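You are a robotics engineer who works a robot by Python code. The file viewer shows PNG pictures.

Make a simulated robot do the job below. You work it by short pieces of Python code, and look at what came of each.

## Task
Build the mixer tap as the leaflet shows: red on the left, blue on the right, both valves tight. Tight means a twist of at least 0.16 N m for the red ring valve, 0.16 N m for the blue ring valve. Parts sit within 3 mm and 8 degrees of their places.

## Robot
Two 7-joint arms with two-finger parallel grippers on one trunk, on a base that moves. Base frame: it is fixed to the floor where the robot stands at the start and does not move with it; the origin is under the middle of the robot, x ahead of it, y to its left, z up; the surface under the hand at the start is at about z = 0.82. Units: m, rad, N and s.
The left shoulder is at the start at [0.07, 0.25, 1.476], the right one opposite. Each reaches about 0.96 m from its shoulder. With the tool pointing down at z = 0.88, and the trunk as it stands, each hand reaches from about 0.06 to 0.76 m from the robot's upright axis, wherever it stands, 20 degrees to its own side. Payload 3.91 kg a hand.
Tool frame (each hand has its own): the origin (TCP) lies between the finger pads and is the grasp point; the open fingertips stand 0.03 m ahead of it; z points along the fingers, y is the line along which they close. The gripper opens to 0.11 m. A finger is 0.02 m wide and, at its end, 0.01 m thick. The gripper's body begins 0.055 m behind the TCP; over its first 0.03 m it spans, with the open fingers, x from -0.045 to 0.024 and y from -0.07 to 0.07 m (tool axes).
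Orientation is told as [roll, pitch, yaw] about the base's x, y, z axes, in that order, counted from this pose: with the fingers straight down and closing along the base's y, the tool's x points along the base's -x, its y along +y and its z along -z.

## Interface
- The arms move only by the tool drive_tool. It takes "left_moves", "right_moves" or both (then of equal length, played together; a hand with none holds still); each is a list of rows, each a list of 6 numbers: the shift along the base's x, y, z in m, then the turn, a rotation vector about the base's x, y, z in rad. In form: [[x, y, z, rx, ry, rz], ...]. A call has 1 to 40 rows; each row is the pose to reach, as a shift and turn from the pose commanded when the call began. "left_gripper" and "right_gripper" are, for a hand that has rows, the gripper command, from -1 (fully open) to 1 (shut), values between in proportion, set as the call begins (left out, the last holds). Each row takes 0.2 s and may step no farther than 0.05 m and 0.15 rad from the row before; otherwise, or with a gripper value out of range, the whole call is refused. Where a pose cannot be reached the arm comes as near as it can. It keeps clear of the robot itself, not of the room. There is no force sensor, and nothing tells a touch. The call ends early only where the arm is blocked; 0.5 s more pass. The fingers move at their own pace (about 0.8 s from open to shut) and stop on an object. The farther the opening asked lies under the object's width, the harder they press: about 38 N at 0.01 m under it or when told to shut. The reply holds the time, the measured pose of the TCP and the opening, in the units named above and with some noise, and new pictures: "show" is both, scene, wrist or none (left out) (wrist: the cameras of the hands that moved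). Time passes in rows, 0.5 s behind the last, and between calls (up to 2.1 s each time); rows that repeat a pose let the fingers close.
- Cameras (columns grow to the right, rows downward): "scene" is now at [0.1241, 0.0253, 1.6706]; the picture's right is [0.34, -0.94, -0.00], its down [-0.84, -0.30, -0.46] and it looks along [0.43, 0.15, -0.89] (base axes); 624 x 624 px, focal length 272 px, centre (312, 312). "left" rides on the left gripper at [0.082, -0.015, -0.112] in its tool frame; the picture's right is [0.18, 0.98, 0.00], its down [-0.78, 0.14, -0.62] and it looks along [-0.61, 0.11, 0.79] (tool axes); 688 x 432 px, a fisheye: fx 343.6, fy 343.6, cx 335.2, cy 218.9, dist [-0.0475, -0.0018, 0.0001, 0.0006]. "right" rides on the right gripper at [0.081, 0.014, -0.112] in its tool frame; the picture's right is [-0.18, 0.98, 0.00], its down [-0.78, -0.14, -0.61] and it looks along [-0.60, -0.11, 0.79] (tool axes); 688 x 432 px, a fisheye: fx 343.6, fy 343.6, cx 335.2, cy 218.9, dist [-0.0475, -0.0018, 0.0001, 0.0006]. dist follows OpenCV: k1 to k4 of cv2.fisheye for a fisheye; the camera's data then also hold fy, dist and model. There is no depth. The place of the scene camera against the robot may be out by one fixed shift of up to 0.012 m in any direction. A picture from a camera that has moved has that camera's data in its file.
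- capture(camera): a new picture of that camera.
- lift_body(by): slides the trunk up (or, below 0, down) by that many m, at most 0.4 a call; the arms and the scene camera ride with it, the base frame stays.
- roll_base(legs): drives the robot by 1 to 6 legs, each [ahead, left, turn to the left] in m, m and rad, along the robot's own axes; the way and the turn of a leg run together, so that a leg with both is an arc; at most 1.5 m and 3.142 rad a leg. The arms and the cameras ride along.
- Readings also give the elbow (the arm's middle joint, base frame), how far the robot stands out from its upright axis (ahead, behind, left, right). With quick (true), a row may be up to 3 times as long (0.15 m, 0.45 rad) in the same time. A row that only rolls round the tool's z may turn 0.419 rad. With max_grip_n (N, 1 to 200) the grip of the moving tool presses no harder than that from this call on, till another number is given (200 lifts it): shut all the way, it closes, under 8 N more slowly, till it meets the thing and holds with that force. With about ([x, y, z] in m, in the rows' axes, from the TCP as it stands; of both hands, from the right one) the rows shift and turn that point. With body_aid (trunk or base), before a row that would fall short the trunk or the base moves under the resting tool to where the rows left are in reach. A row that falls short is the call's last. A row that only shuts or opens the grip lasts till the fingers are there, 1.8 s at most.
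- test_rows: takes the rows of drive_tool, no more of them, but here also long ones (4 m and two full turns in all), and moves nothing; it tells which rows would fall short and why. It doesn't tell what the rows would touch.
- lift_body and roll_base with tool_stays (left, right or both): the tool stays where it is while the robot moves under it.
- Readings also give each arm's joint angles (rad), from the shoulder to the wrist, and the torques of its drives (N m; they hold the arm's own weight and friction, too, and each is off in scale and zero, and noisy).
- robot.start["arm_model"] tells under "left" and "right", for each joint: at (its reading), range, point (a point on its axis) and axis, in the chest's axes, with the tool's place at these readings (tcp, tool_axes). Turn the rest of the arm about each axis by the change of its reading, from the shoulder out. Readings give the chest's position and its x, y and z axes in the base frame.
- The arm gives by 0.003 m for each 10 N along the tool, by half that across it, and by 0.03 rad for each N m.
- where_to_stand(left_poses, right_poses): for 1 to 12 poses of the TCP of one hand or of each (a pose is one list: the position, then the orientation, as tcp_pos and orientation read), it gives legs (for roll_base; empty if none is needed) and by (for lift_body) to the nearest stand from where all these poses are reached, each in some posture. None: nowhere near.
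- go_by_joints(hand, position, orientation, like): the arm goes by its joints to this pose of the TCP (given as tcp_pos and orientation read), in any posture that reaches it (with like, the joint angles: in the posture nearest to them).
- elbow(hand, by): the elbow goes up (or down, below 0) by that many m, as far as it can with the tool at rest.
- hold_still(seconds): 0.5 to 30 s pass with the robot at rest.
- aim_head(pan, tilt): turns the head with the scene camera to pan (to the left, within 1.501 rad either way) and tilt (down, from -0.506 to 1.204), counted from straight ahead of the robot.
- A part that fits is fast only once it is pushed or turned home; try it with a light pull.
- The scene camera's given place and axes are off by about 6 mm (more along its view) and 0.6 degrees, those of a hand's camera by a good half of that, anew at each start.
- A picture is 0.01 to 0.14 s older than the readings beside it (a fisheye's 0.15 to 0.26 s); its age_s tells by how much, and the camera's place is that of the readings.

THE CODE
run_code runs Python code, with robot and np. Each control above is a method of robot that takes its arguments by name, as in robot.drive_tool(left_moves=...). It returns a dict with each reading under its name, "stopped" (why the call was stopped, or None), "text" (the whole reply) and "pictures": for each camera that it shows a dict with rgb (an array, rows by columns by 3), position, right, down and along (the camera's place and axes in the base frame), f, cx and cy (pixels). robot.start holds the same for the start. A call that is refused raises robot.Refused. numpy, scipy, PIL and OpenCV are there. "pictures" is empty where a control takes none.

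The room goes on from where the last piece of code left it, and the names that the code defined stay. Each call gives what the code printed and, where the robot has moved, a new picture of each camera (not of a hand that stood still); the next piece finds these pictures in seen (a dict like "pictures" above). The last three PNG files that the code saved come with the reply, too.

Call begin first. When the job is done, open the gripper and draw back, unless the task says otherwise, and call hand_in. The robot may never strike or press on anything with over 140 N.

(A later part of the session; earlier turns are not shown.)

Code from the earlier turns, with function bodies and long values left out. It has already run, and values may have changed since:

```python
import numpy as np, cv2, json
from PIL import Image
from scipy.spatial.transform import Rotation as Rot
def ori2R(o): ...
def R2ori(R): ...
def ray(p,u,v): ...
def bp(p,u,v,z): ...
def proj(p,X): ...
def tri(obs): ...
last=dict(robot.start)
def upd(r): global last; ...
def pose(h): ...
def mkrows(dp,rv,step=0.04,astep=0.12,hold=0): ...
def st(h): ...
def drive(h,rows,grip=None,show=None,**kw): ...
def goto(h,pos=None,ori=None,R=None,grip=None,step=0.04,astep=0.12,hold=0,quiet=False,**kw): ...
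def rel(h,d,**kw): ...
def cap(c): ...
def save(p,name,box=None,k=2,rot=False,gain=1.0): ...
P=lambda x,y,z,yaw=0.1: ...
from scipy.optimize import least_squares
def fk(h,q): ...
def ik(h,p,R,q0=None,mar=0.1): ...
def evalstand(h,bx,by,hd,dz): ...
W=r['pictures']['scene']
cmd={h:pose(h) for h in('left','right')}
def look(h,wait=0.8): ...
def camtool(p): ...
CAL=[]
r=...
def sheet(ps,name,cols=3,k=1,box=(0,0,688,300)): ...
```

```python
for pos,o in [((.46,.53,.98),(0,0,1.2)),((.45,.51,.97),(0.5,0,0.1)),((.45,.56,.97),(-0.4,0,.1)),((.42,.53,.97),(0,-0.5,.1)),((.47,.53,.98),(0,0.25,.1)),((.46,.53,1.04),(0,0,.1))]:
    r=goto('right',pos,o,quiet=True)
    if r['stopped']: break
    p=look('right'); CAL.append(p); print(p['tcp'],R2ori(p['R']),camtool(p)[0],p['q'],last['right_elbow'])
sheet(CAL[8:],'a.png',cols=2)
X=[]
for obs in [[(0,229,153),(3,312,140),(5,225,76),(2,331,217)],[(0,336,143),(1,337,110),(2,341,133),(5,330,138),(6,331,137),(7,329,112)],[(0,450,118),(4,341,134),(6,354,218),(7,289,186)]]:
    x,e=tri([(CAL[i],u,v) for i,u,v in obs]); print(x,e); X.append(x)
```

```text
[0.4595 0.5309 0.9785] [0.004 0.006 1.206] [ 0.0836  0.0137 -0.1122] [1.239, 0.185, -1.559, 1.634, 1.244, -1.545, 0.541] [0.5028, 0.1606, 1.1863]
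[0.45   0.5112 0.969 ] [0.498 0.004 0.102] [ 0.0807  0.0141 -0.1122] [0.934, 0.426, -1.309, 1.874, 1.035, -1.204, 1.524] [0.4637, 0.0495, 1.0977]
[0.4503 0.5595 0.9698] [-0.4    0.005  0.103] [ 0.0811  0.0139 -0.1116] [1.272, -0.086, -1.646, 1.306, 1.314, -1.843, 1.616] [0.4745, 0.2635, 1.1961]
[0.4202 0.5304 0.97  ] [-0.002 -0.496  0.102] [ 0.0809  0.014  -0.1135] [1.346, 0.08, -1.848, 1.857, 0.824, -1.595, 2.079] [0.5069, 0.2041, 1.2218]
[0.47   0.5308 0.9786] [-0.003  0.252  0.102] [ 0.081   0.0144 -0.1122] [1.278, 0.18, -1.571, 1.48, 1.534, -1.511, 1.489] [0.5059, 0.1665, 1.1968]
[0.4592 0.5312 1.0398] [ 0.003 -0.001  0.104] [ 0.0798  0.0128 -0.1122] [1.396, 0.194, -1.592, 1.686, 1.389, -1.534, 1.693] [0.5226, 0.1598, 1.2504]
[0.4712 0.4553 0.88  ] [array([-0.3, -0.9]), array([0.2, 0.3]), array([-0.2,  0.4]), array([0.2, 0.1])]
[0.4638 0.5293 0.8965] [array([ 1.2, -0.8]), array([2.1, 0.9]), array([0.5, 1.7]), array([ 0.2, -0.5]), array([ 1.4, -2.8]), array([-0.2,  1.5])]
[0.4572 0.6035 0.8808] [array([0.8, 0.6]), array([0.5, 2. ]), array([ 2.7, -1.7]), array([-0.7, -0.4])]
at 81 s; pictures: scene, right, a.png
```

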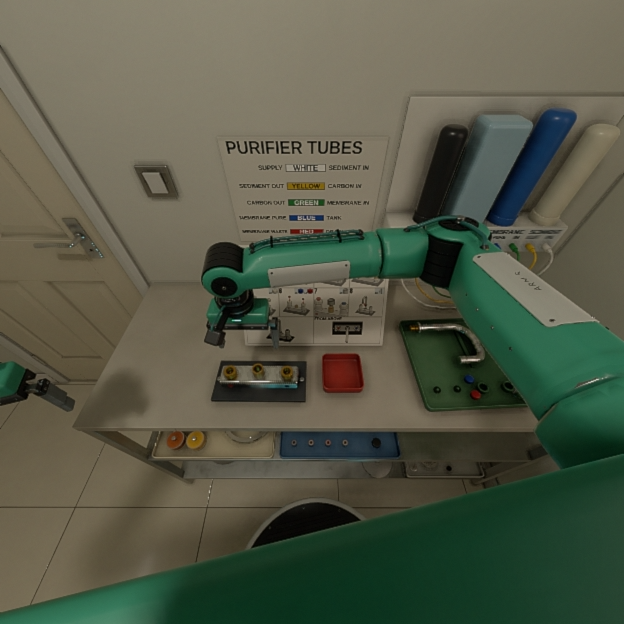

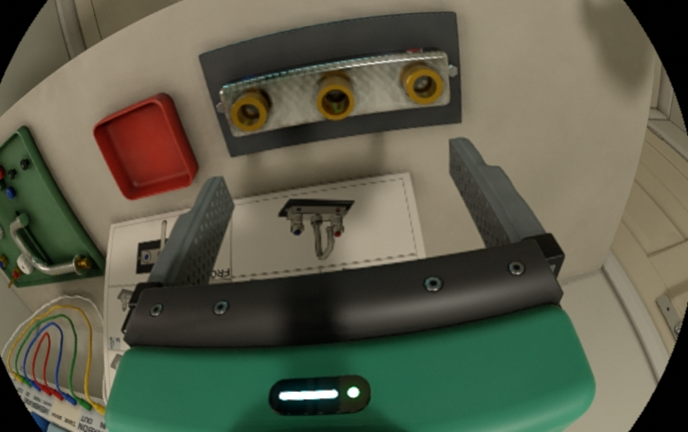

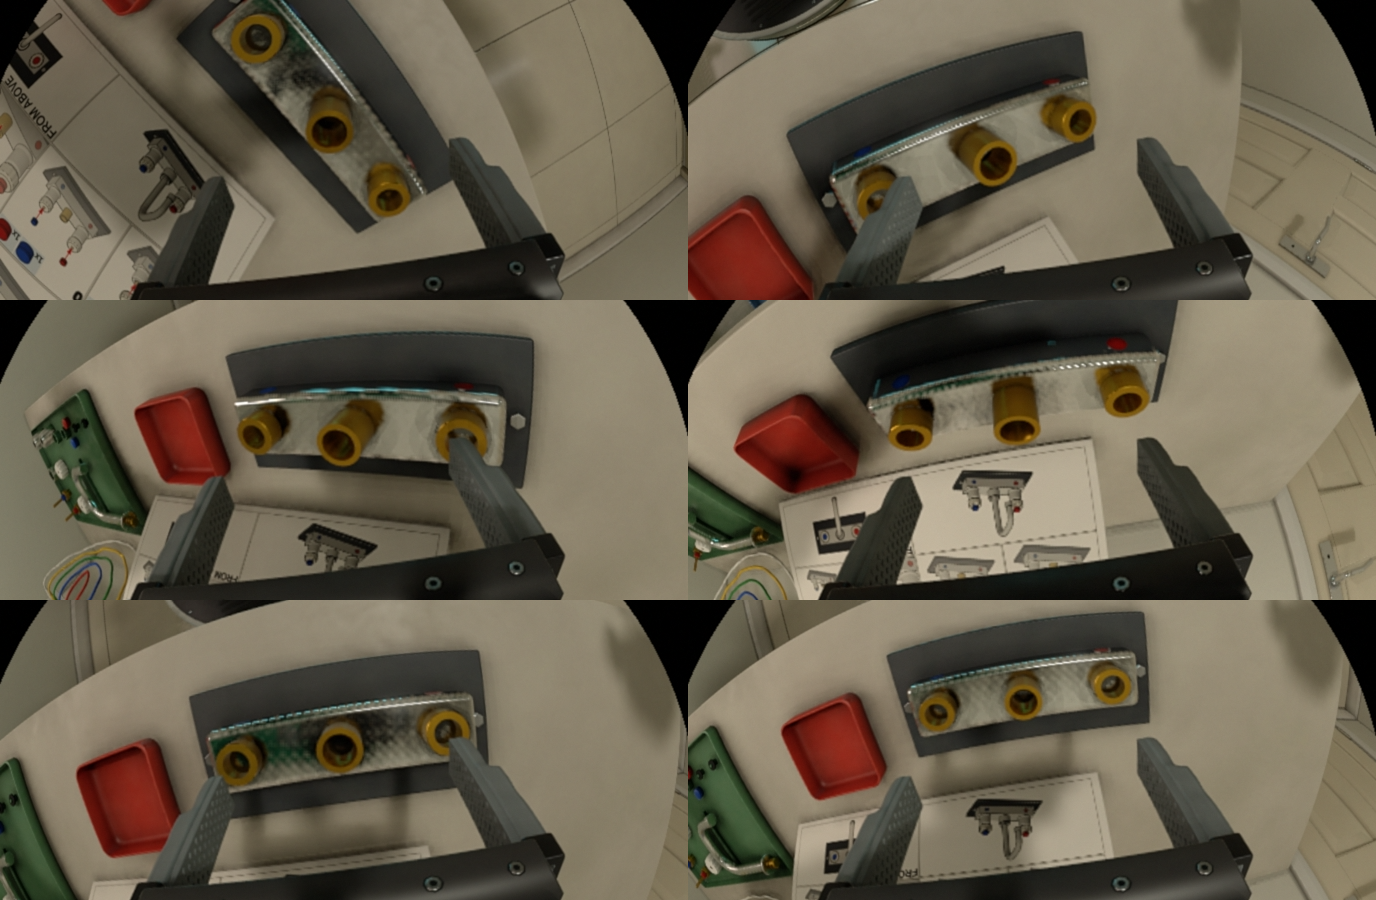

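```python
from scipy.ndimage import map_coordinates, gaussian_filter
gm=np.zeros((432,688),np.uint8)
cv2.fillPoly(gm,[np.array([(140,285),(172,218),(200,172),(228,172),(240,205),(215,275),(470,245),(443,175),(445,133),(472,133),(510,168),(545,228),(570,232),(688,432),(0,432)])],1)
yy,xx=np.mgrid[:432,:688]; gm[np.hypot(xx-335,yy-219)>345]=1
def corr(p,he):
    q=dict(p); C=np.stack([p['right'],p['down'],p['along']],1)
    q['position']=p['position']+C@he[:3]; C=C@Rot.from_rotvec(he[3:6]).as_matrix()
    q['right'],q['down'],q['along']=C.T
    return q
def circ(c,r,n=48):
    a=np.arange(n)*2*np.pi/n
    return np.array(c)+r*np.stack([np.cos(a),np.sin(a),0*a],1), np.stack([-np.sin(a),np.cos(a),0*a],1)
def line(a,b,n=24):
    t=np.linspace(.06,.94,n)[:,None]; a=np.array(a);b=np.array(b)
    return a+(b-a)*t, np.tile((b-a)/np.linalg.norm(b-a),(n,1))
def edges(p,P,T,rng=4,mask=None,thr=4):
    if 'sm' not in p: p['sm']=gaussian_filter(p['rgb'].astype(float),(0.7,0.7,0))
    u=proj(p,P); t=proj(p,P+1e-4*T)-u; t/=np.linalg.norm(t,axis=1)[:,None]+1e-12; nn=np.stack([t[:,1],-t[:,0]],1)
    ss=np.arange(-rng-.5,rng+.51,.25); S=u[:,None]+nn[:,None]*ss[None,:,None]
    V=np.stack([sum(map_coordinates(p['sm'][...,c],[S[...,1]+o*t[:,None,1],S[...,0]+o*t[:,None,0]],order=1,mode='nearest') for o in(-1,0,1))/3 for c in range(3)],-1)
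    G=np.linalg.norm(V[:,4:]-V[:,:-4],axis=2); s2=ss[2:-2]
    k=G.argmax(1); i=np.arange(len(k)); ok=(k>0)&(k<len(s2)-1)&(G[i,k]>thr)
    Wt=np.clip(G-0.7*G[i,k][:,None],0,None)*(np.abs(s2[None]-s2[k][:,None])<1.6); off=(Wt*s2).sum(1)/(Wt.sum(1)+1e-9)
    ok&=(u[:,0]>3)&(u[:,0]<684)&(u[:,1]>3)&(u[:,1]<428)
    if mask is not None: ok&=mask[np.clip(u[:,1].astype(int),0,431),np.clip(u[:,0].astype(int),0,687)]==0
    return u+nn*off[:,None],nn,ok
def overlay(p,curves,box,k=4,gain=1.3):
    im=np.clip(p['rgb'][box[1]:box[3],box[0]:box[2]]*gain,0,255).astype(np.uint8); im=cv2.resize(im,None,fx=k,fy=k,interpolation=cv2.INTER_CUBIC)
    for ci,P in enumerate(curves):
        for u in np.atleast_2d(proj(p,P)):
            cv2.circle(im,(int(round((u[0]-box[0]+.5)*k-.5)),int(round((u[1]-box[1]+.5)*k-.5))),1,[(0,255,255),(255,0,255),(0,255,0),(255,255,0)][ci%4],-1)
    return im
cs=[tri([(CAL[i],u,v) for i,u,v in o])[0] for o in [[(0,169,74),(3,229,52),(13,199,56),(10,226,56)],[(0,486,22),(4,399,18),(13,456,12),(10,534,39)],[(4,413,168),(13,462,122),(10,524,188),(7,221,178)],[(3,270,191),(13,230,157),(1,214,146)][:2]+[(5,165,103)]]]
print(np.array(cs))
def model(x):
    cv=[]
    for j in range(3):
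        c=x[6+3*j:9+3*j]; ro,ri=(x[15],x[16]) if j!=1 else (x[17],x[18])
        cv+= [circ(c,ro)+('o',),circ(c,ri)+('i',)]
    cx,cy,cz,a,L,Wd=x[19:25]; e1=np.array([np.cos(a),np.sin(a),0]); e2=np.array([-np.sin(a),np.cos(a),0]); c=np.array([cx,cy,cz])
    K=[c-e1*Wd-e2*L,c+e1*Wd-e2*L,c+e1*Wd+e2*L,c-e1*Wd+e2*L]
    cv+=[line(K[i],K[(i+1)%4])+('o',) for i in range(4)]
    return cv
c=np.mean(cs,0)
x=np.r_[np.zeros(6),X[0],X[1],X[2],.016,.009,.015,.0105,c,0.095,np.linalg.norm(cs[0]-cs[1])/2,np.linalg.norm(cs[1]-cs[2])/2]
Image.fromarray(np.vstack([overlay(CAL[i],[c[0] for c in model(x)],(150,0,570,200),3) for i in(0,3)])).save('a.png')
```

```text
[[0.4167 0.4007 0.8335]
 [0.393  0.6469 0.8317]
 [0.5096 0.6578 0.8335]
 [0.531  0.4131 0.8388]]
at 81 s; pictures: a.png
```

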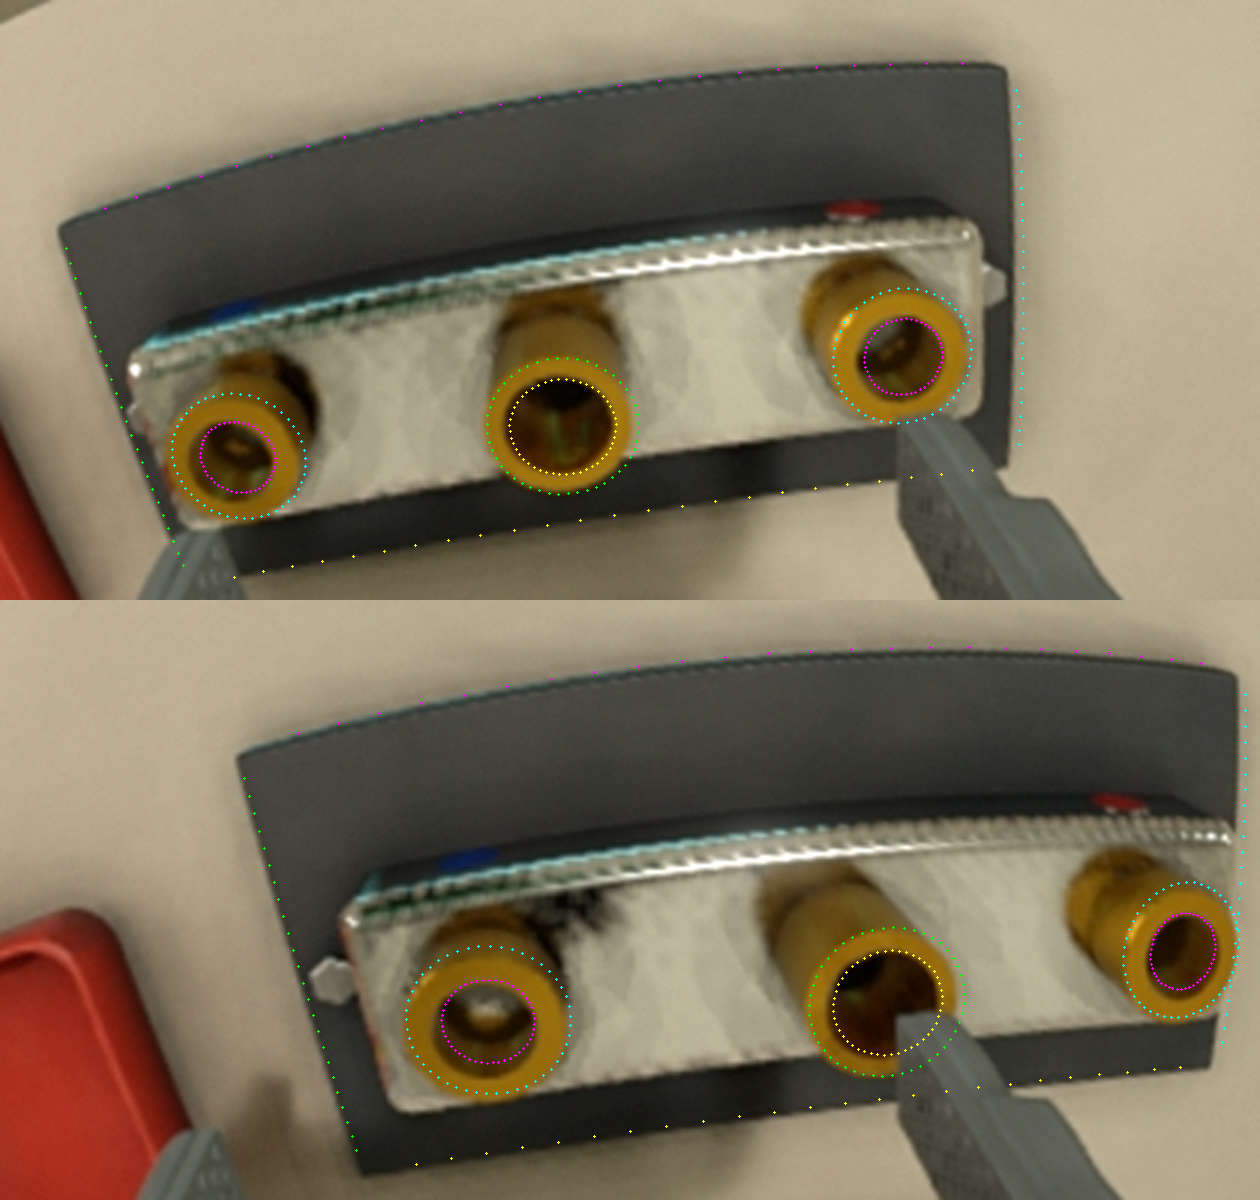

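```python
def vis(p,P,T,kind):
    out=np.stack([T[:,1],-T[:,0],0*T[:,0]],1)   # outward normal
    d=p['position']-P; d/=np.linalg.norm(d,axis=1)[:,None]; f=(out*d).sum(1)
    return f<0.0 if kind=='o' else np.ones(len(P),bool)
def ba(x,pics,iters=(6,4,3,2.5),perview=False,pv=None):
    pv=np.zeros((len(pics),6)) if pv is None else pv
    for rng in iters:
        obs=[]
        for i,p in enumerate(pics):
            if 'sm' not in p: p['sm']=gaussian_filter(p['rgb'].astype(float),(0.7,0.7,0))
            q=corr(p,x[:6]+pv[i]); cv=model(x)
            P=np.vstack([c[0] for c in cv]);T=np.vstack([c[1] for c in cv]); v=np.concatenate([vis(q,*c) for c in cv])
            e,nn,ok=edges(q,P,T,rng,gm); ok&=v; obs.append((e[ok],nn[ok],ok))
        def f(z,split=False):
            xx_=z[:len(x)]; pv_=z[len(x):].reshape(-1,6) if perview else pv
            P=np.vstack([c[0] for c in model(xx_)])
            rs=[((proj(corr(p,xx_[:6]+pv_[i]),P[o[2]])-o[0])*o[1]).sum(1) for i,(p,o) in enumerate(zip(pics,obs))]
            if split: return rs
            return np.concatenate(rs+([(pv_/np.array([.001]*3+[.003]*3)).ravel()*.5] if perview else []))
        z0=np.r_[x,pv.ravel()] if perview else x
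        o=least_squares(f,z0,loss='soft_l1',f_scale=0.4,x_scale=1e-3,max_nfev=25)
        x=o.x[:len(x)]
        if perview: pv=o.x[len(x):].reshape(-1,6)
    print('med abs res per view',[round(float(np.median(np.abs(r))),2) for r in f(o.x,True)])
    return x,pv
x1,_=ba(x,CAL); print(np.round(x1*1000,2))
x2,pv=ba(x1,CAL,iters=(3,2.5),perview=True); print(np.round(x2*1000,2)); print(np.round(pv*1000,2))
```

```text
med abs res per view [0.58, 0.4, 0.32, 0.23, 0.44, 0.56, 1.09, 0.45, 0.45, 0.29, 0.73, 0.41, 1.17, 0.22]
[ -1.74   0.18  -1.87  -3.9   11.36 -10.17 471.97 454.83 884.38 464.09 529.08 895.96 456.23 603.45 883.36  15.68  10.01  14.9   10.83 463.95 528.73
 834.23 106.94 124.12  59.48]
med abs res per view [0.11, 0.12, 0.15, 0.11, 0.13, 0.13, 0.13, 0.1, 0.13, 0.12, 0.11, 0.16, 0.11, 0.09]
[ -1.59  -0.08  -1.83  -5.9    8.3    3.56 470.94 455.38 884.88 464.03 529.36 896.75 457.02 603.53 884.9   15.54  10.    14.86  10.82 463.74 529.59
 835.6   93.72 123.46  59.2 ]
[[ 0.81 -0.08 -0.55 -0.7  -0.53 -0.13]
 [ 0.06  0.06 -0.09  0.64 -0.29 -1.1 ]
 [-0.01 -0.16  0.33  0.53 -1.8  -3.72]
 [ 0.03 -0.45  0.02  1.77  1.83  0.09]
 [ 0.52  1.19  0.17 -0.85 -0.7  -1.15]
 [ 0.39  0.01 -0.87 -0.27 -0.47  0.51]
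 [ 1.31 -0.65  0.15  1.5   2.28  0.69]
 [-1.21 -0.16  0.27 -0.9   0.48  0.74]
 [-0.02  0.77  0.2  -0.31  0.81 -0.55]
 [-0.32  0.28 -0.89 -0.52  3.34 -0.95]
 [ 0.52  0.28  0.4  -1.85 -3.04  1.12]
 [-0.67 -0.08  0.94 -1.36  0.26  1.08]
 [-0.76 -0.4  -0.71  1.15 -0.92  0.48]
 [-0.64 -0.08  0.2   1.33 -0.43  1.33]]
at 81 s; pictures: none, as the robot has not moved
```

```python
HE={'right':x2[:6].copy()}; XB=x2.copy()
COLD,MID,HOT=XB[6:9].copy(),XB[9:12].copy(),XB[12:15].copy(); YAW=XB[22]
def lk(h,wait=0.8):
    p=look(h,wait); q=corr(p,HE.get(h,np.zeros(6))); q['raw']=p; q['cmd']=cmd[h]; return q
def crop(p,X,half=40,k=5,gain=1.4,curves=(),rot=False):
    u=proj(p,X); u0=int(u[0])-half; v0=int(u[1])-half
    pad=np.pad(p['rgb'],((300,300),(300,300),(0,0))); q=dict(p,rgb=pad,cx=p['cx']+300,cy=p['cy']+300)
    u0=int(np.clip(u0,-290,690));v0=int(np.clip(v0,-290,440))
    im=overlay(q,curves,(u0+300,v0+300,u0+300+2*half,v0+300+2*half),k,gain)
    if rot: im=np.ascontiguousarray(im[::-1,::-1])
    else: cv2.putText(im,f'{u0},{v0} x{k}',(3,14),0,.45,(255,255,255),1)
    return im
def grid(ims,name,cols=3):
    ims=list(ims)
    while len(ims)%cols: ims.append(ims[0]*0)
    Image.fromarray(np.vstack([np.hstack(ims[i:i+cols]) for i in range(0,len(ims),cols)])).save(name)
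ims=[]
for c in (HOT,COLD):
    goto('right',c+[0.04,0,0.05],[0,0.2,0.1],quiet=True); p=lk('right'); ims.append(crop(p,c,45,6,1.8))
grid(ims,'a.png',2)
goto('right',[0.48,0.3,0.99],[0,0,0.1],quiet=True)
TR=[]
for pos,o in [((.49,.02,.93),(0,0,.1)),((.49,0.02,.92),(0,0,1.2)),((.45,0.0,.91),(0,-0.6,0.1)),((.49,0.0,.93),(0,0,-1.0))]:
    r=goto('right',pos,o)
    if r['stopped']: break
    TR.append(lk('right'))
sheet(TR,'b.png',cols=2,k=1.4)
```

```text
right pos [0.4904, 0.0197, 0.9281] ori [0.0, 0.002, 0.104] w 0.1096 cmd [0.49 0.02 0.93] [0.  0.  0.1] t 89.9
right pos [0.4881, 0.0213, 0.918] ori [0.003, 0.003, 1.199] w 0.1096 cmd [0.49 0.02 0.92] [0.  0.  1.2] t 93.0
right pos [0.4488, 0.0008, 0.9102] ori [0.004, -0.599, 0.096] w 0.1096 cmd [0.45 0.   0.91] [ 0.  -0.6  0.1] t 96.6
right pos [0.4909, 0.001, 0.9289] ori [-0.003, 0.004, -0.999] w 0.1096 cmd [0.49 0.   0.93] [ 0.  0. -1.] t 99.9
at 101 s; pictures: scene, right, a.png, b.png
```

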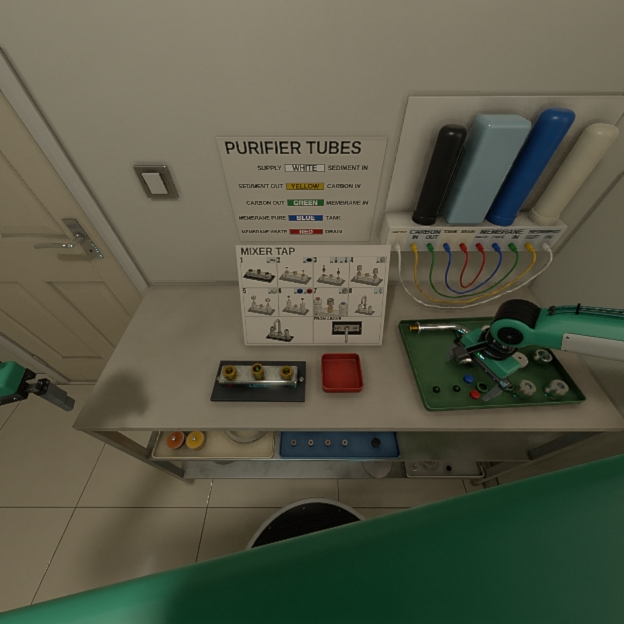

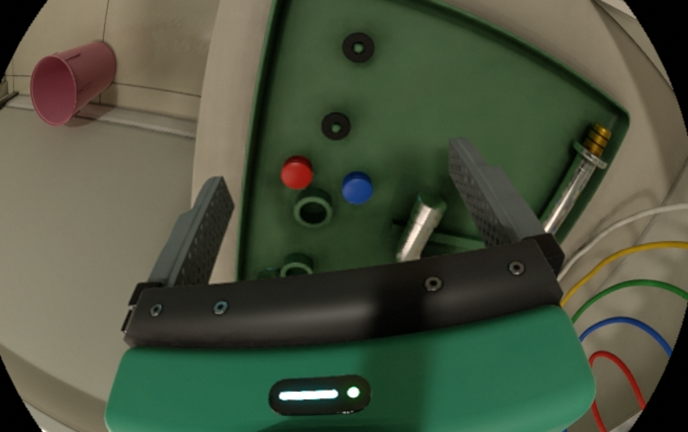

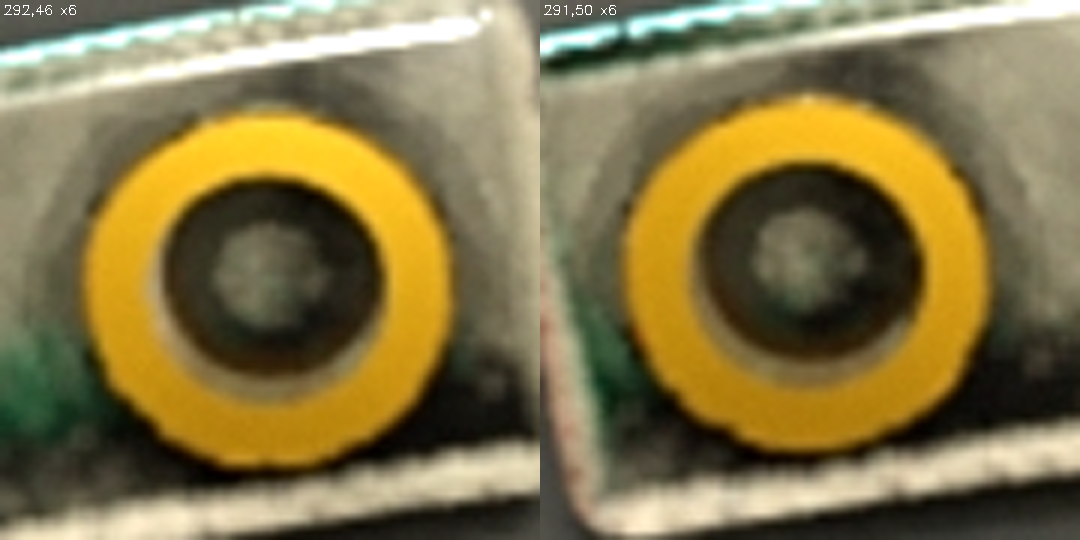

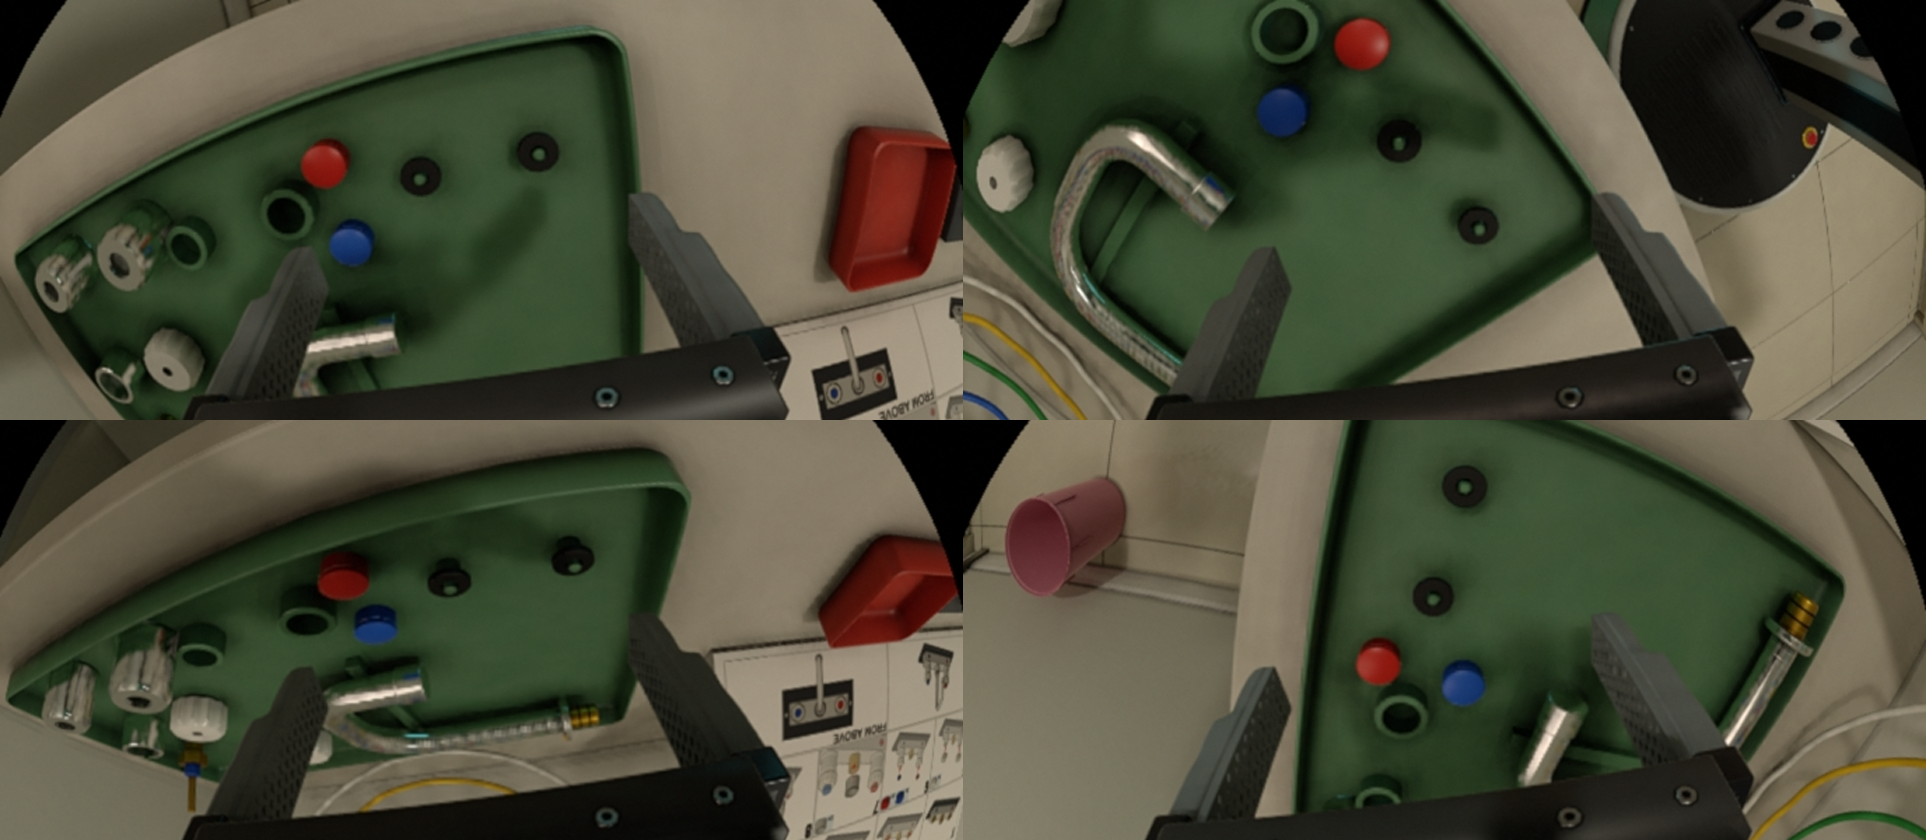

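```python
W2,e=tri([(TR[0],538/1.4,151/1.4),(TR[1],1478/1.4-688,225/1.4),(TR[2],573/1.4,558/1.4-300),(TR[3],1465/1.4-688,486/1.4-300)]);print(W2,e)
W1,e=tri([(TR[0],421/1.4,176/1.4),(TR[1],1399/1.4-688,141/1.4),(TR[2],450/1.4,581/1.4-300),(TR[3],1433/1.4-688,596/1.4-300)]);print(W1,e)
goto('right',[0.47,0.02,0.93],[0,0,0.1],quiet=True)
r=goto('right',[0.47,0.01,0.895],[0,-0.95,0.1]); TR.append(lk('right')); print(last['right_elbow'],TR[-1]['position'])
grid([crop(p,w,30,7,2.2) for w in (W1,W2) for p in (TR[0],TR[2],TR[4])],'a.png',3)
```

```text
[0.4829 0.0511 0.8342] [array([ 0.3, -1.2]), array([-1. ,  0.6]), array([-1.6,  1.1]), array([-0.5, -1.7])]
[ 0.4911 -0.0031  0.835 ] [array([ 0.5, -1.4]), array([-1. ,  0.7]), array([-1.5,  1.3]), array([-0. , -1.1])]
right pos [0.4698, 0.0098, 0.8929] ori [0.004, -0.949, 0.096] w 0.1096 cmd [0.47  0.01  0.895] [ 0.   -0.95  0.1 ] t 105.1
[0.2824, -0.2634, 1.2689] [0.3282 0.0089 0.8943]
at 106 s; pictures: scene, right, a.png
```

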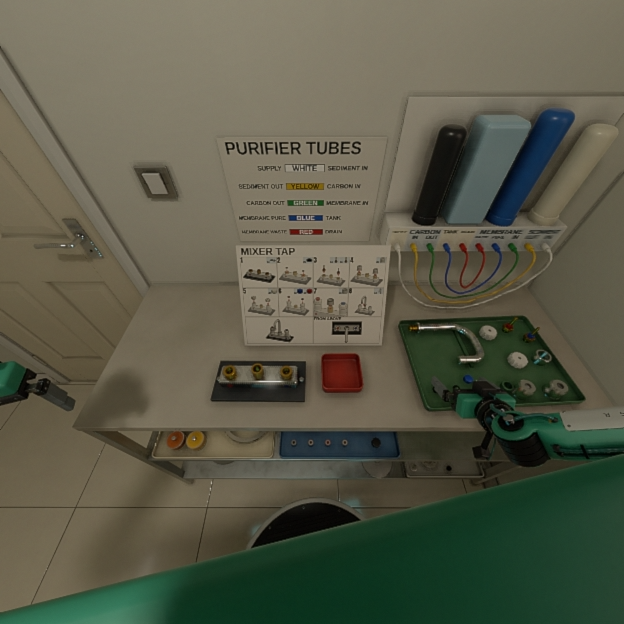

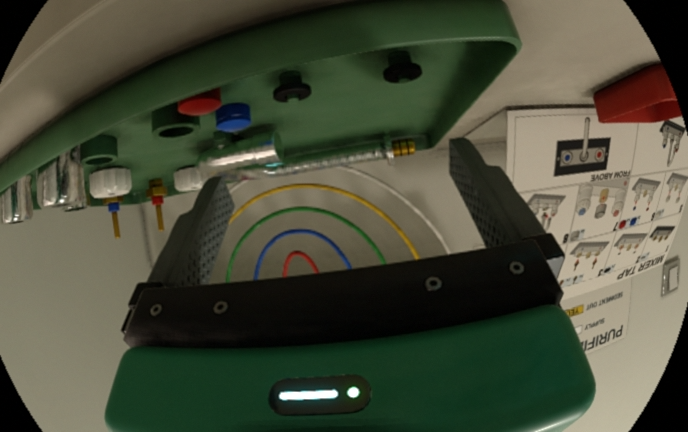

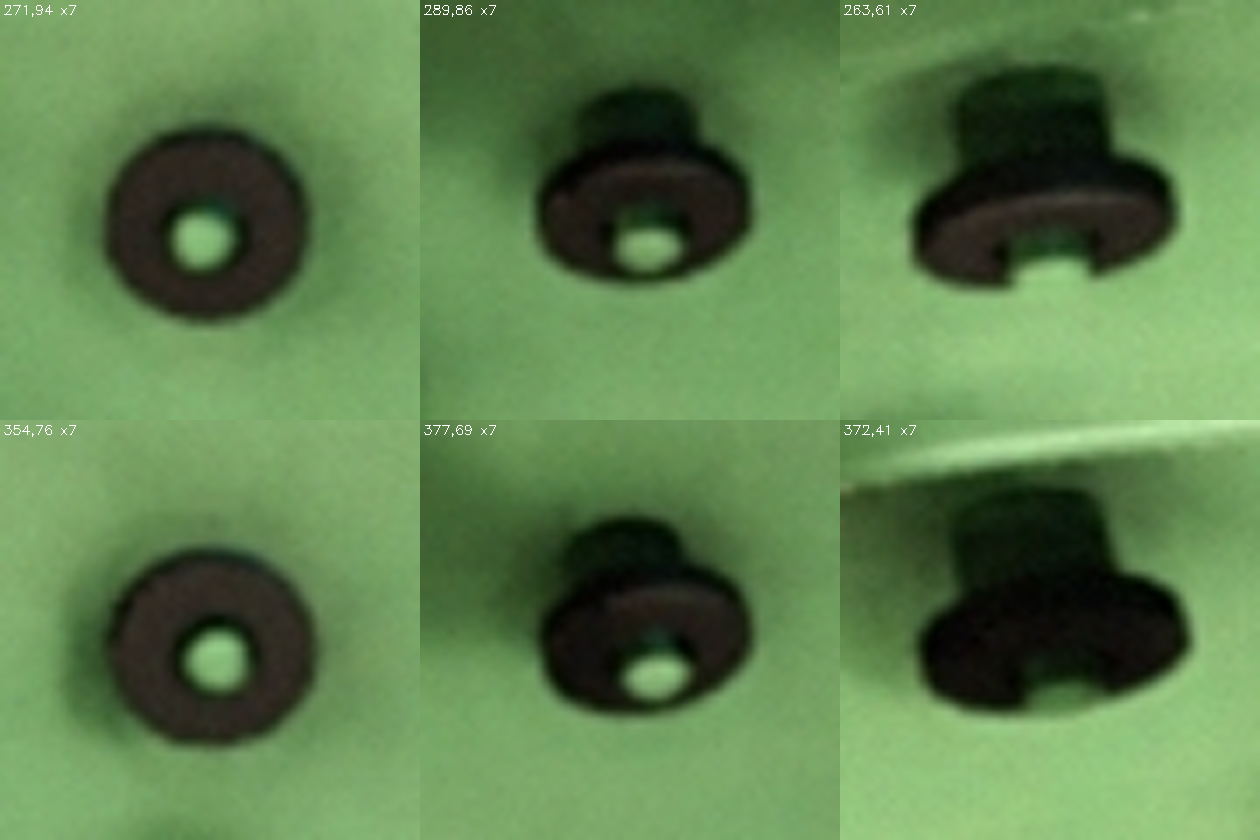

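```python
def cylsil(p,c,r,h,n=48,sides=True):
    # c: centre of top face; silhouette points & tangents
    P,T=circ(c,r,n); far=vis(p,P,T,'o'); Pb=P-[0,0,h]
    near=~vis(p,Pb,T,'o')
    return far,near
def fitcyl(pics,c,r,h,iters=(4,3,2),near=True,mask=gm,fix=(),inner=None,sel=None):
    x=np.r_[c,r,h,inner or 0]; x0=x.copy()
    def mod(x):
        P,T=circ(x[:3],x[3]); Pi,_=circ(x[:3],x[5]); return np.vstack([P,P-[0,0,x[4]],Pi]),np.vstack([T,T,T])
    for rng in iters:
        obs=[]
        for p in pics:
            P,T=mod(x); e,nn,ok=edges(p,P,T,rng,mask); fa,ne=cylsil(p,x[:3],x[3],x[4])
            ok&=np.r_[fa,ne&near,np.ones(48,bool)&(inner is not None)]; obs.append((e[ok],nn[ok],ok))
        def f(z,split=False):
            P,_=mod(z); rs=[((proj(p,P[o[2]])-o[0])*o[1]).sum(1) for p,o in zip(pics,obs)]
            if split: return rs
            w=np.array([1e5 if i in fix else 20 for i in range(6)])
            return np.concatenate(rs+[(z-x0)*w])
        x=least_squares(f,x,loss='soft_l1',f_scale=0.7,x_scale=1e-3).x
    print('fit mm',np.round(x*1000,2),'res',[(len(r),round(float(np.median(np.abs(r))),2)) if len(r) else None for r in f(x,True)])
    return x
def cylcurves(x): return [circ(x[:3],x[3])[0],circ(np.array(x[:3])-[0,0,x[4]],x[3])[0]]
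w1=fitcyl(TR,W1+[0,0,.001],.009,.003); w2=fitcyl(TR,W2+[0,0,.001],.009,.003)
grid([crop(p,w[:3],30,5,2.2,cylcurves(w)) for w in (w1,w2) for p in TR],'a.png',5)
print(bp(TR[4],263+180/7,61+66/7,0.825),bp(TR[4],372+195/7,41+66/7,0.825))
```

```text
fit mm [491.17  -3.7  836.72   9.45   2.99   0.  ] res [(48, 0.86), (48, 0.9), (39, 1.08), (48, 0.29), (36, 0.3)]
fit mm [482.91  50.51 836.67   9.54   2.96   0.  ] res [(48, 0.61), (48, 0.79), (34, 1.04), (48, 0.3), (41, 0.27)]
[ 0.4857 -0.0036  0.825 ] [0.4776 0.0507 0.825 ]
at 106 s; pictures: a.png
```

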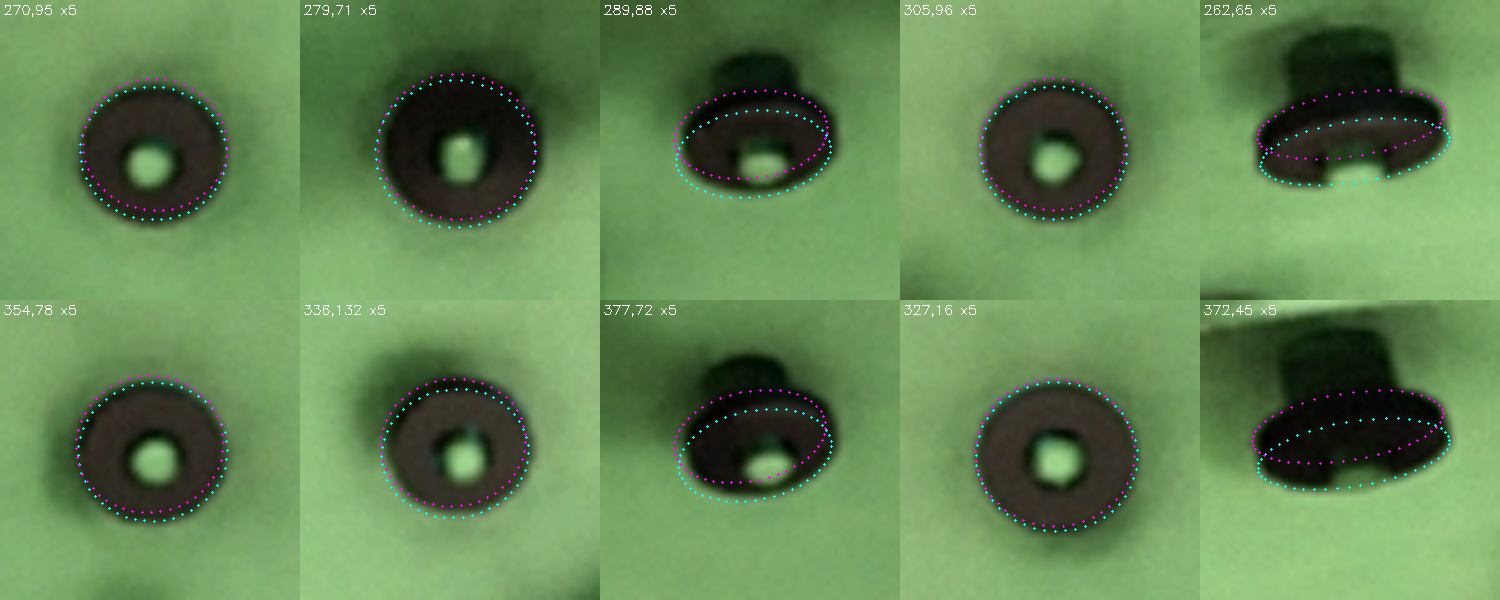

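```python
goto('right',[0.48,0.05,0.96],[0,0,0.1])
CAMT={'left':np.array([.082,-.015,-.112]),'right':np.array([.081,.014,-.112])}
def sidepose(target,yaw,dist=0.24,z=0.905,pitch=-1.15,h='left'):
    R=ori2R([0,pitch,yaw]); c=np.array([target[0]-dist*np.cos(yaw),target[1]-dist*np.sin(yaw),z])
    return c-R@CAMT[h],R
def rowsfor(h,pos,R):
    p0,Rc=cmd[h]; return [[float(v) for v in r] for r in mkrows(np.array(pos)-p0,Rot.from_matrix(R@Rc.T).as_rotvec())]
pS,RS=sidepose(HOT,-1.15); print(pS)
print(robot.test_rows(left_moves=rowsfor('left',pS+[-0.03,0.07,0.05],RS))['text'])
```

```text
right pos [0.4787, 0.0518, 0.9591] ori [-0.002, 0.003, 0.105] w 0.1096 cmd [0.48 0.05 0.96] [0.  0.  0.1] t 107.9
[0.4281 0.7048 0.9341]
every row is in reach
at 108 s; pictures: scene, right
```

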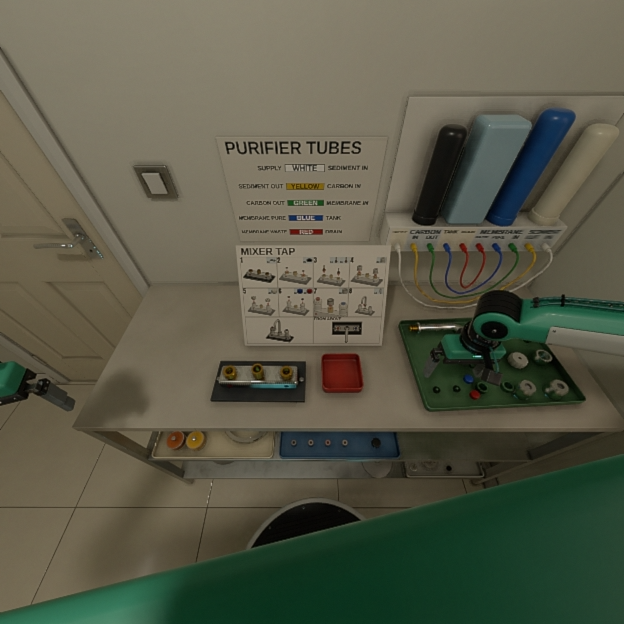

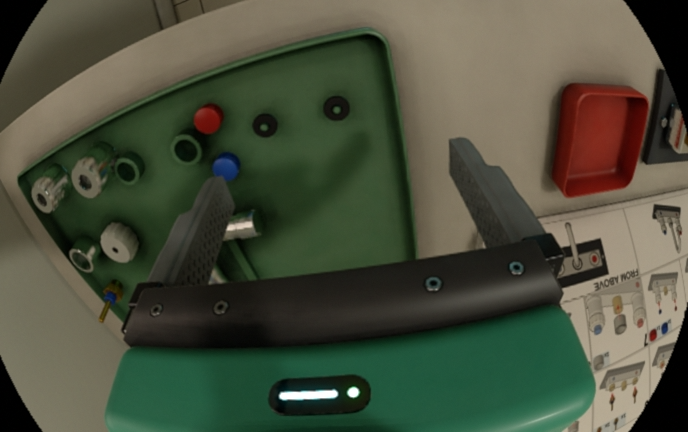

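```python
CL=[]
r=goto('left',pS+[-0.03,0.07,0.09],R=RS); print(last['left_elbow'],last['left_joint angles'])
if not r['stopped']:
    for pos,o in [((.44,.60,1.0),(0,-0.5,-1.15)),((.46,.55,.98),(0,0,-1.15)),((.46,.53,.98),(0,0,0.1)),((.46,.54,.98),(0,0,1.0)),((.43,.55,.97),(0,-0.5,-0.3)),((.42,.68,.98),(0,-0.9,-1.15))]:
        r=goto('left',pos,o,quiet=True)
        if r['stopped']: break
        CL.append(look('left'))
    r=goto('left',pS,R=RS); SL=look('left'); print(last['left_elbow'],last['left_joint angles'],SL['position'])
sheet(CL,'a.png',cols=2)
```

```text
left pos [0.3986, 0.7753, 1.0243] ori [-0.005, -1.157, -1.141] w 0.1102 cmd [0.3981 0.7748 1.0241] [ 0.   -1.15 -1.15] t 112.2
[-0.0388, 0.9542, 1.1798] [0.492, 1.182, -0.775, 1.71, 2.388, -1.009, -1.531]
left pos [0.4269, 0.7064, 0.933] ori [0.001, -1.159, -1.148] w 0.1102 cmd [0.4281 0.7048 0.9341] [ 0.   -1.15 -1.15] t 132.2
[0.0232, 0.9468, 1.1587] [0.705, 1.049, -1.222, 1.63, 2.485, -0.778, -1.714] [0.3575 0.8235 0.9035]
at 133 s; pictures: scene, left, a.png
```

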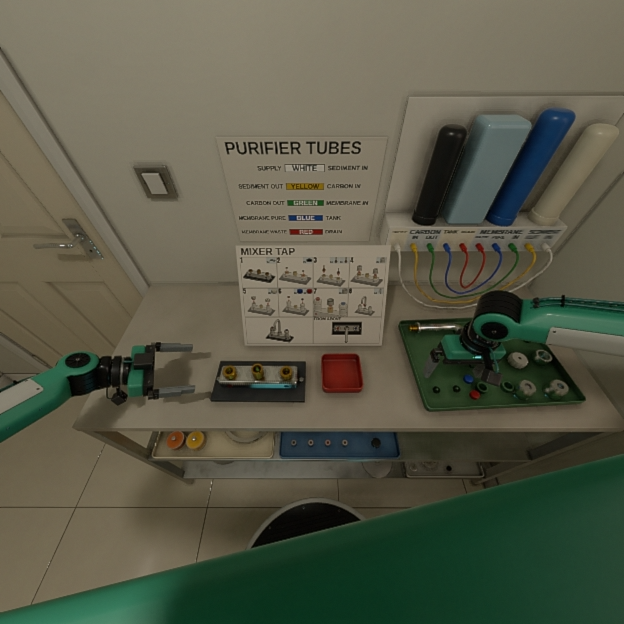

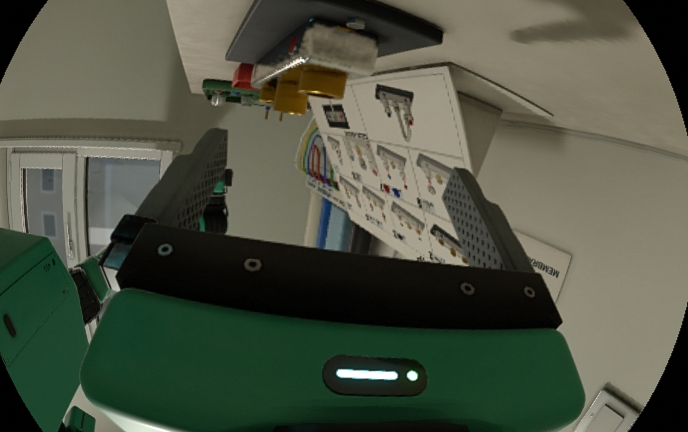

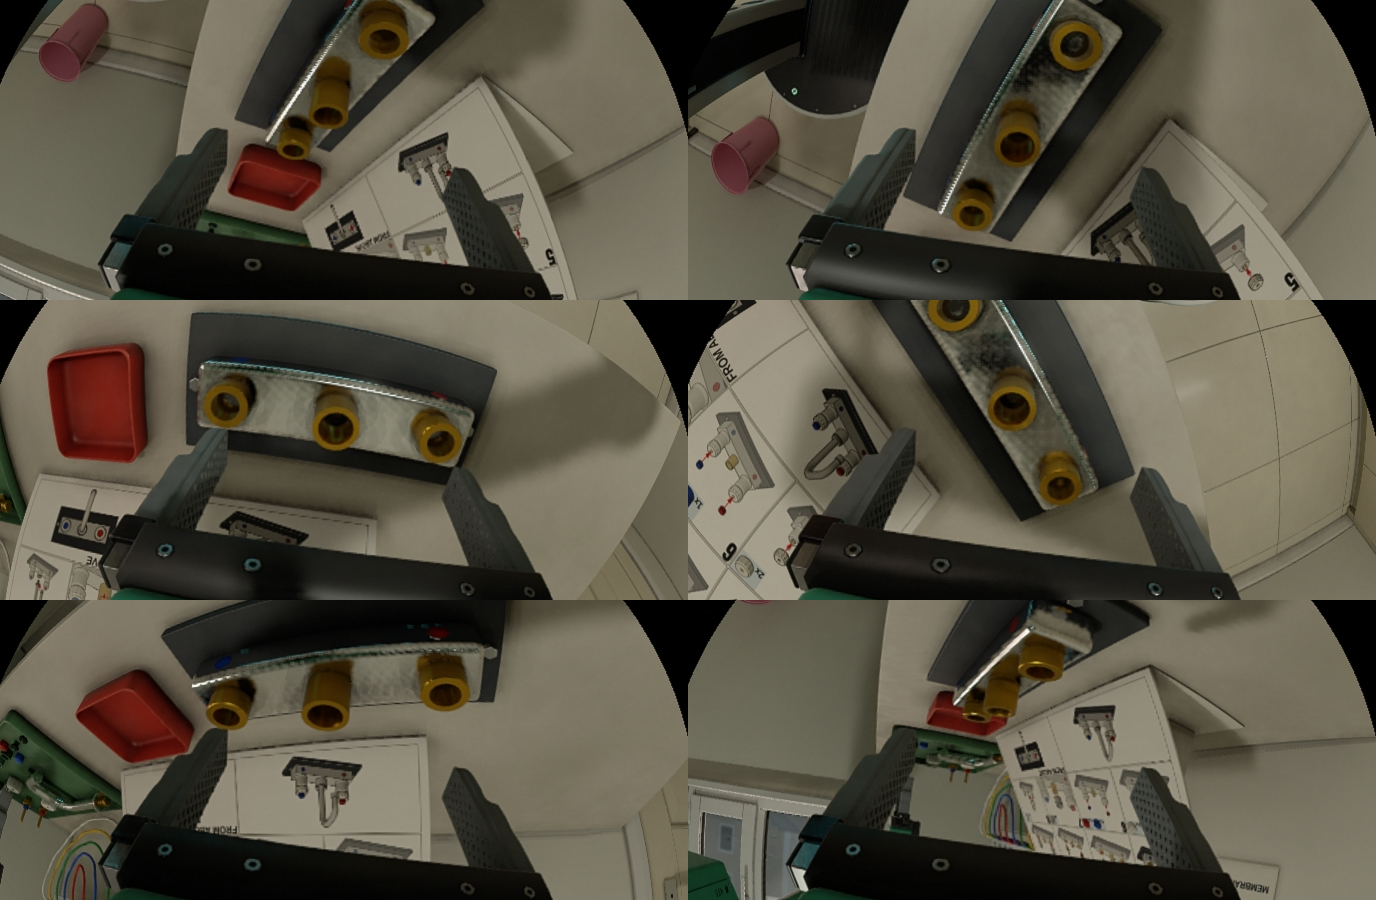

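```python
gmL=np.zeros((432,688),np.uint8)
cv2.fillPoly(gmL,[np.array([(100,230),(135,205),(170,152),(205,122),(233,124),(233,165),(212,222),(455,250),(438,200),(447,162),(470,162),(510,205),(545,268),(688,432),(0,432)])],1); gmL[np.hypot(xx-335,yy-219)>345]=1
GM={'right':gm,'left':gmL}
def bodycurves(use=(0,1,2,3,4,5,6,7,8,9)):
    cv=model(XB); return [cv[i] for i in use]
def fitcam(pics,he,iters=(7,5,3,2.5),prior=(.004,.01),use=range(10),mask=None,verbose=True,extra=()):
    cv=bodycurves(use)+list(extra); P=np.vstack([c[0] for c in cv]);T=np.vstack([c[1] for c in cv]); he0=he.copy()
    for rng in iters:
        obs=[]
        for p in pics:
            if 'sm' not in p: p['sm']=gaussian_filter(p['rgb'].astype(float),(0.7,0.7,0))
            q=corr(p,he); e,nn,ok=edges(q,P,T,rng,GM[p['hand']] if mask is None else mask); ok&=np.concatenate([vis(q,*c) for c in cv]); obs.append((e[ok],nn[ok],ok))
        def f(z,split=False):
            rs=[((proj(corr(p,z),P[o[2]])-o[0])*o[1]).sum(1) for p,o in zip(pics,obs)]
            return rs if split else np.concatenate(rs+[(z-he0)/np.repeat(prior,3)*.6])
        he=least_squares(f,he,loss='soft_l1',f_scale=0.3,x_scale=1e-3).x
    if verbose: print('cam',np.round(he*1000,2),[(len(r),round(float(np.median(np.abs(r))),2)) for r in f(he,True)])
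    return he
HE['left']=fitcam(CL,np.zeros(6),iters=(9,7,5,3,2.5))
def locate(q,**kw):
    he=fitcam([q],np.zeros(6),iters=(5,3,2.5),prior=(.0008,.002),**kw); return corr(q,he)
for p in CL: locate(corr(p,HE['left']))
q=corr(SL,HE['left'])
Image.fromarray(overlay(q,[c[0] for c in model(XB)],(210,0,460,140),6)[::-1,::-1]).save('a.png')
```

```text
cam [ -2.82   1.76  -2.84 -21.07  -2.36  -7.08] [(202, 0.62), (195, 0.78), (207, 0.75), (247, 0.91), (161, 1.08), (180, 0.82)]
cam [-2.55  5.56  4.87 17.49  3.98  7.32] [(253, 0.12)]
cam [-0.95  5.54  4.09 19.14  2.11  5.07] [(267, 0.15)]
cam [-2.23  4.53  2.23 15.76  3.63  8.17] [(268, 0.14)]
cam [-1.64  2.75  0.96 15.96  5.95  7.64] [(252, 0.17)]
cam [-3.06  5.04  3.4  18.41  3.66  8.06] [(255, 0.13)]
cam [-1.55  5.2   5.32 17.37  0.71  9.93] [(229, 0.26)]
at 133 s; pictures: a.png
```

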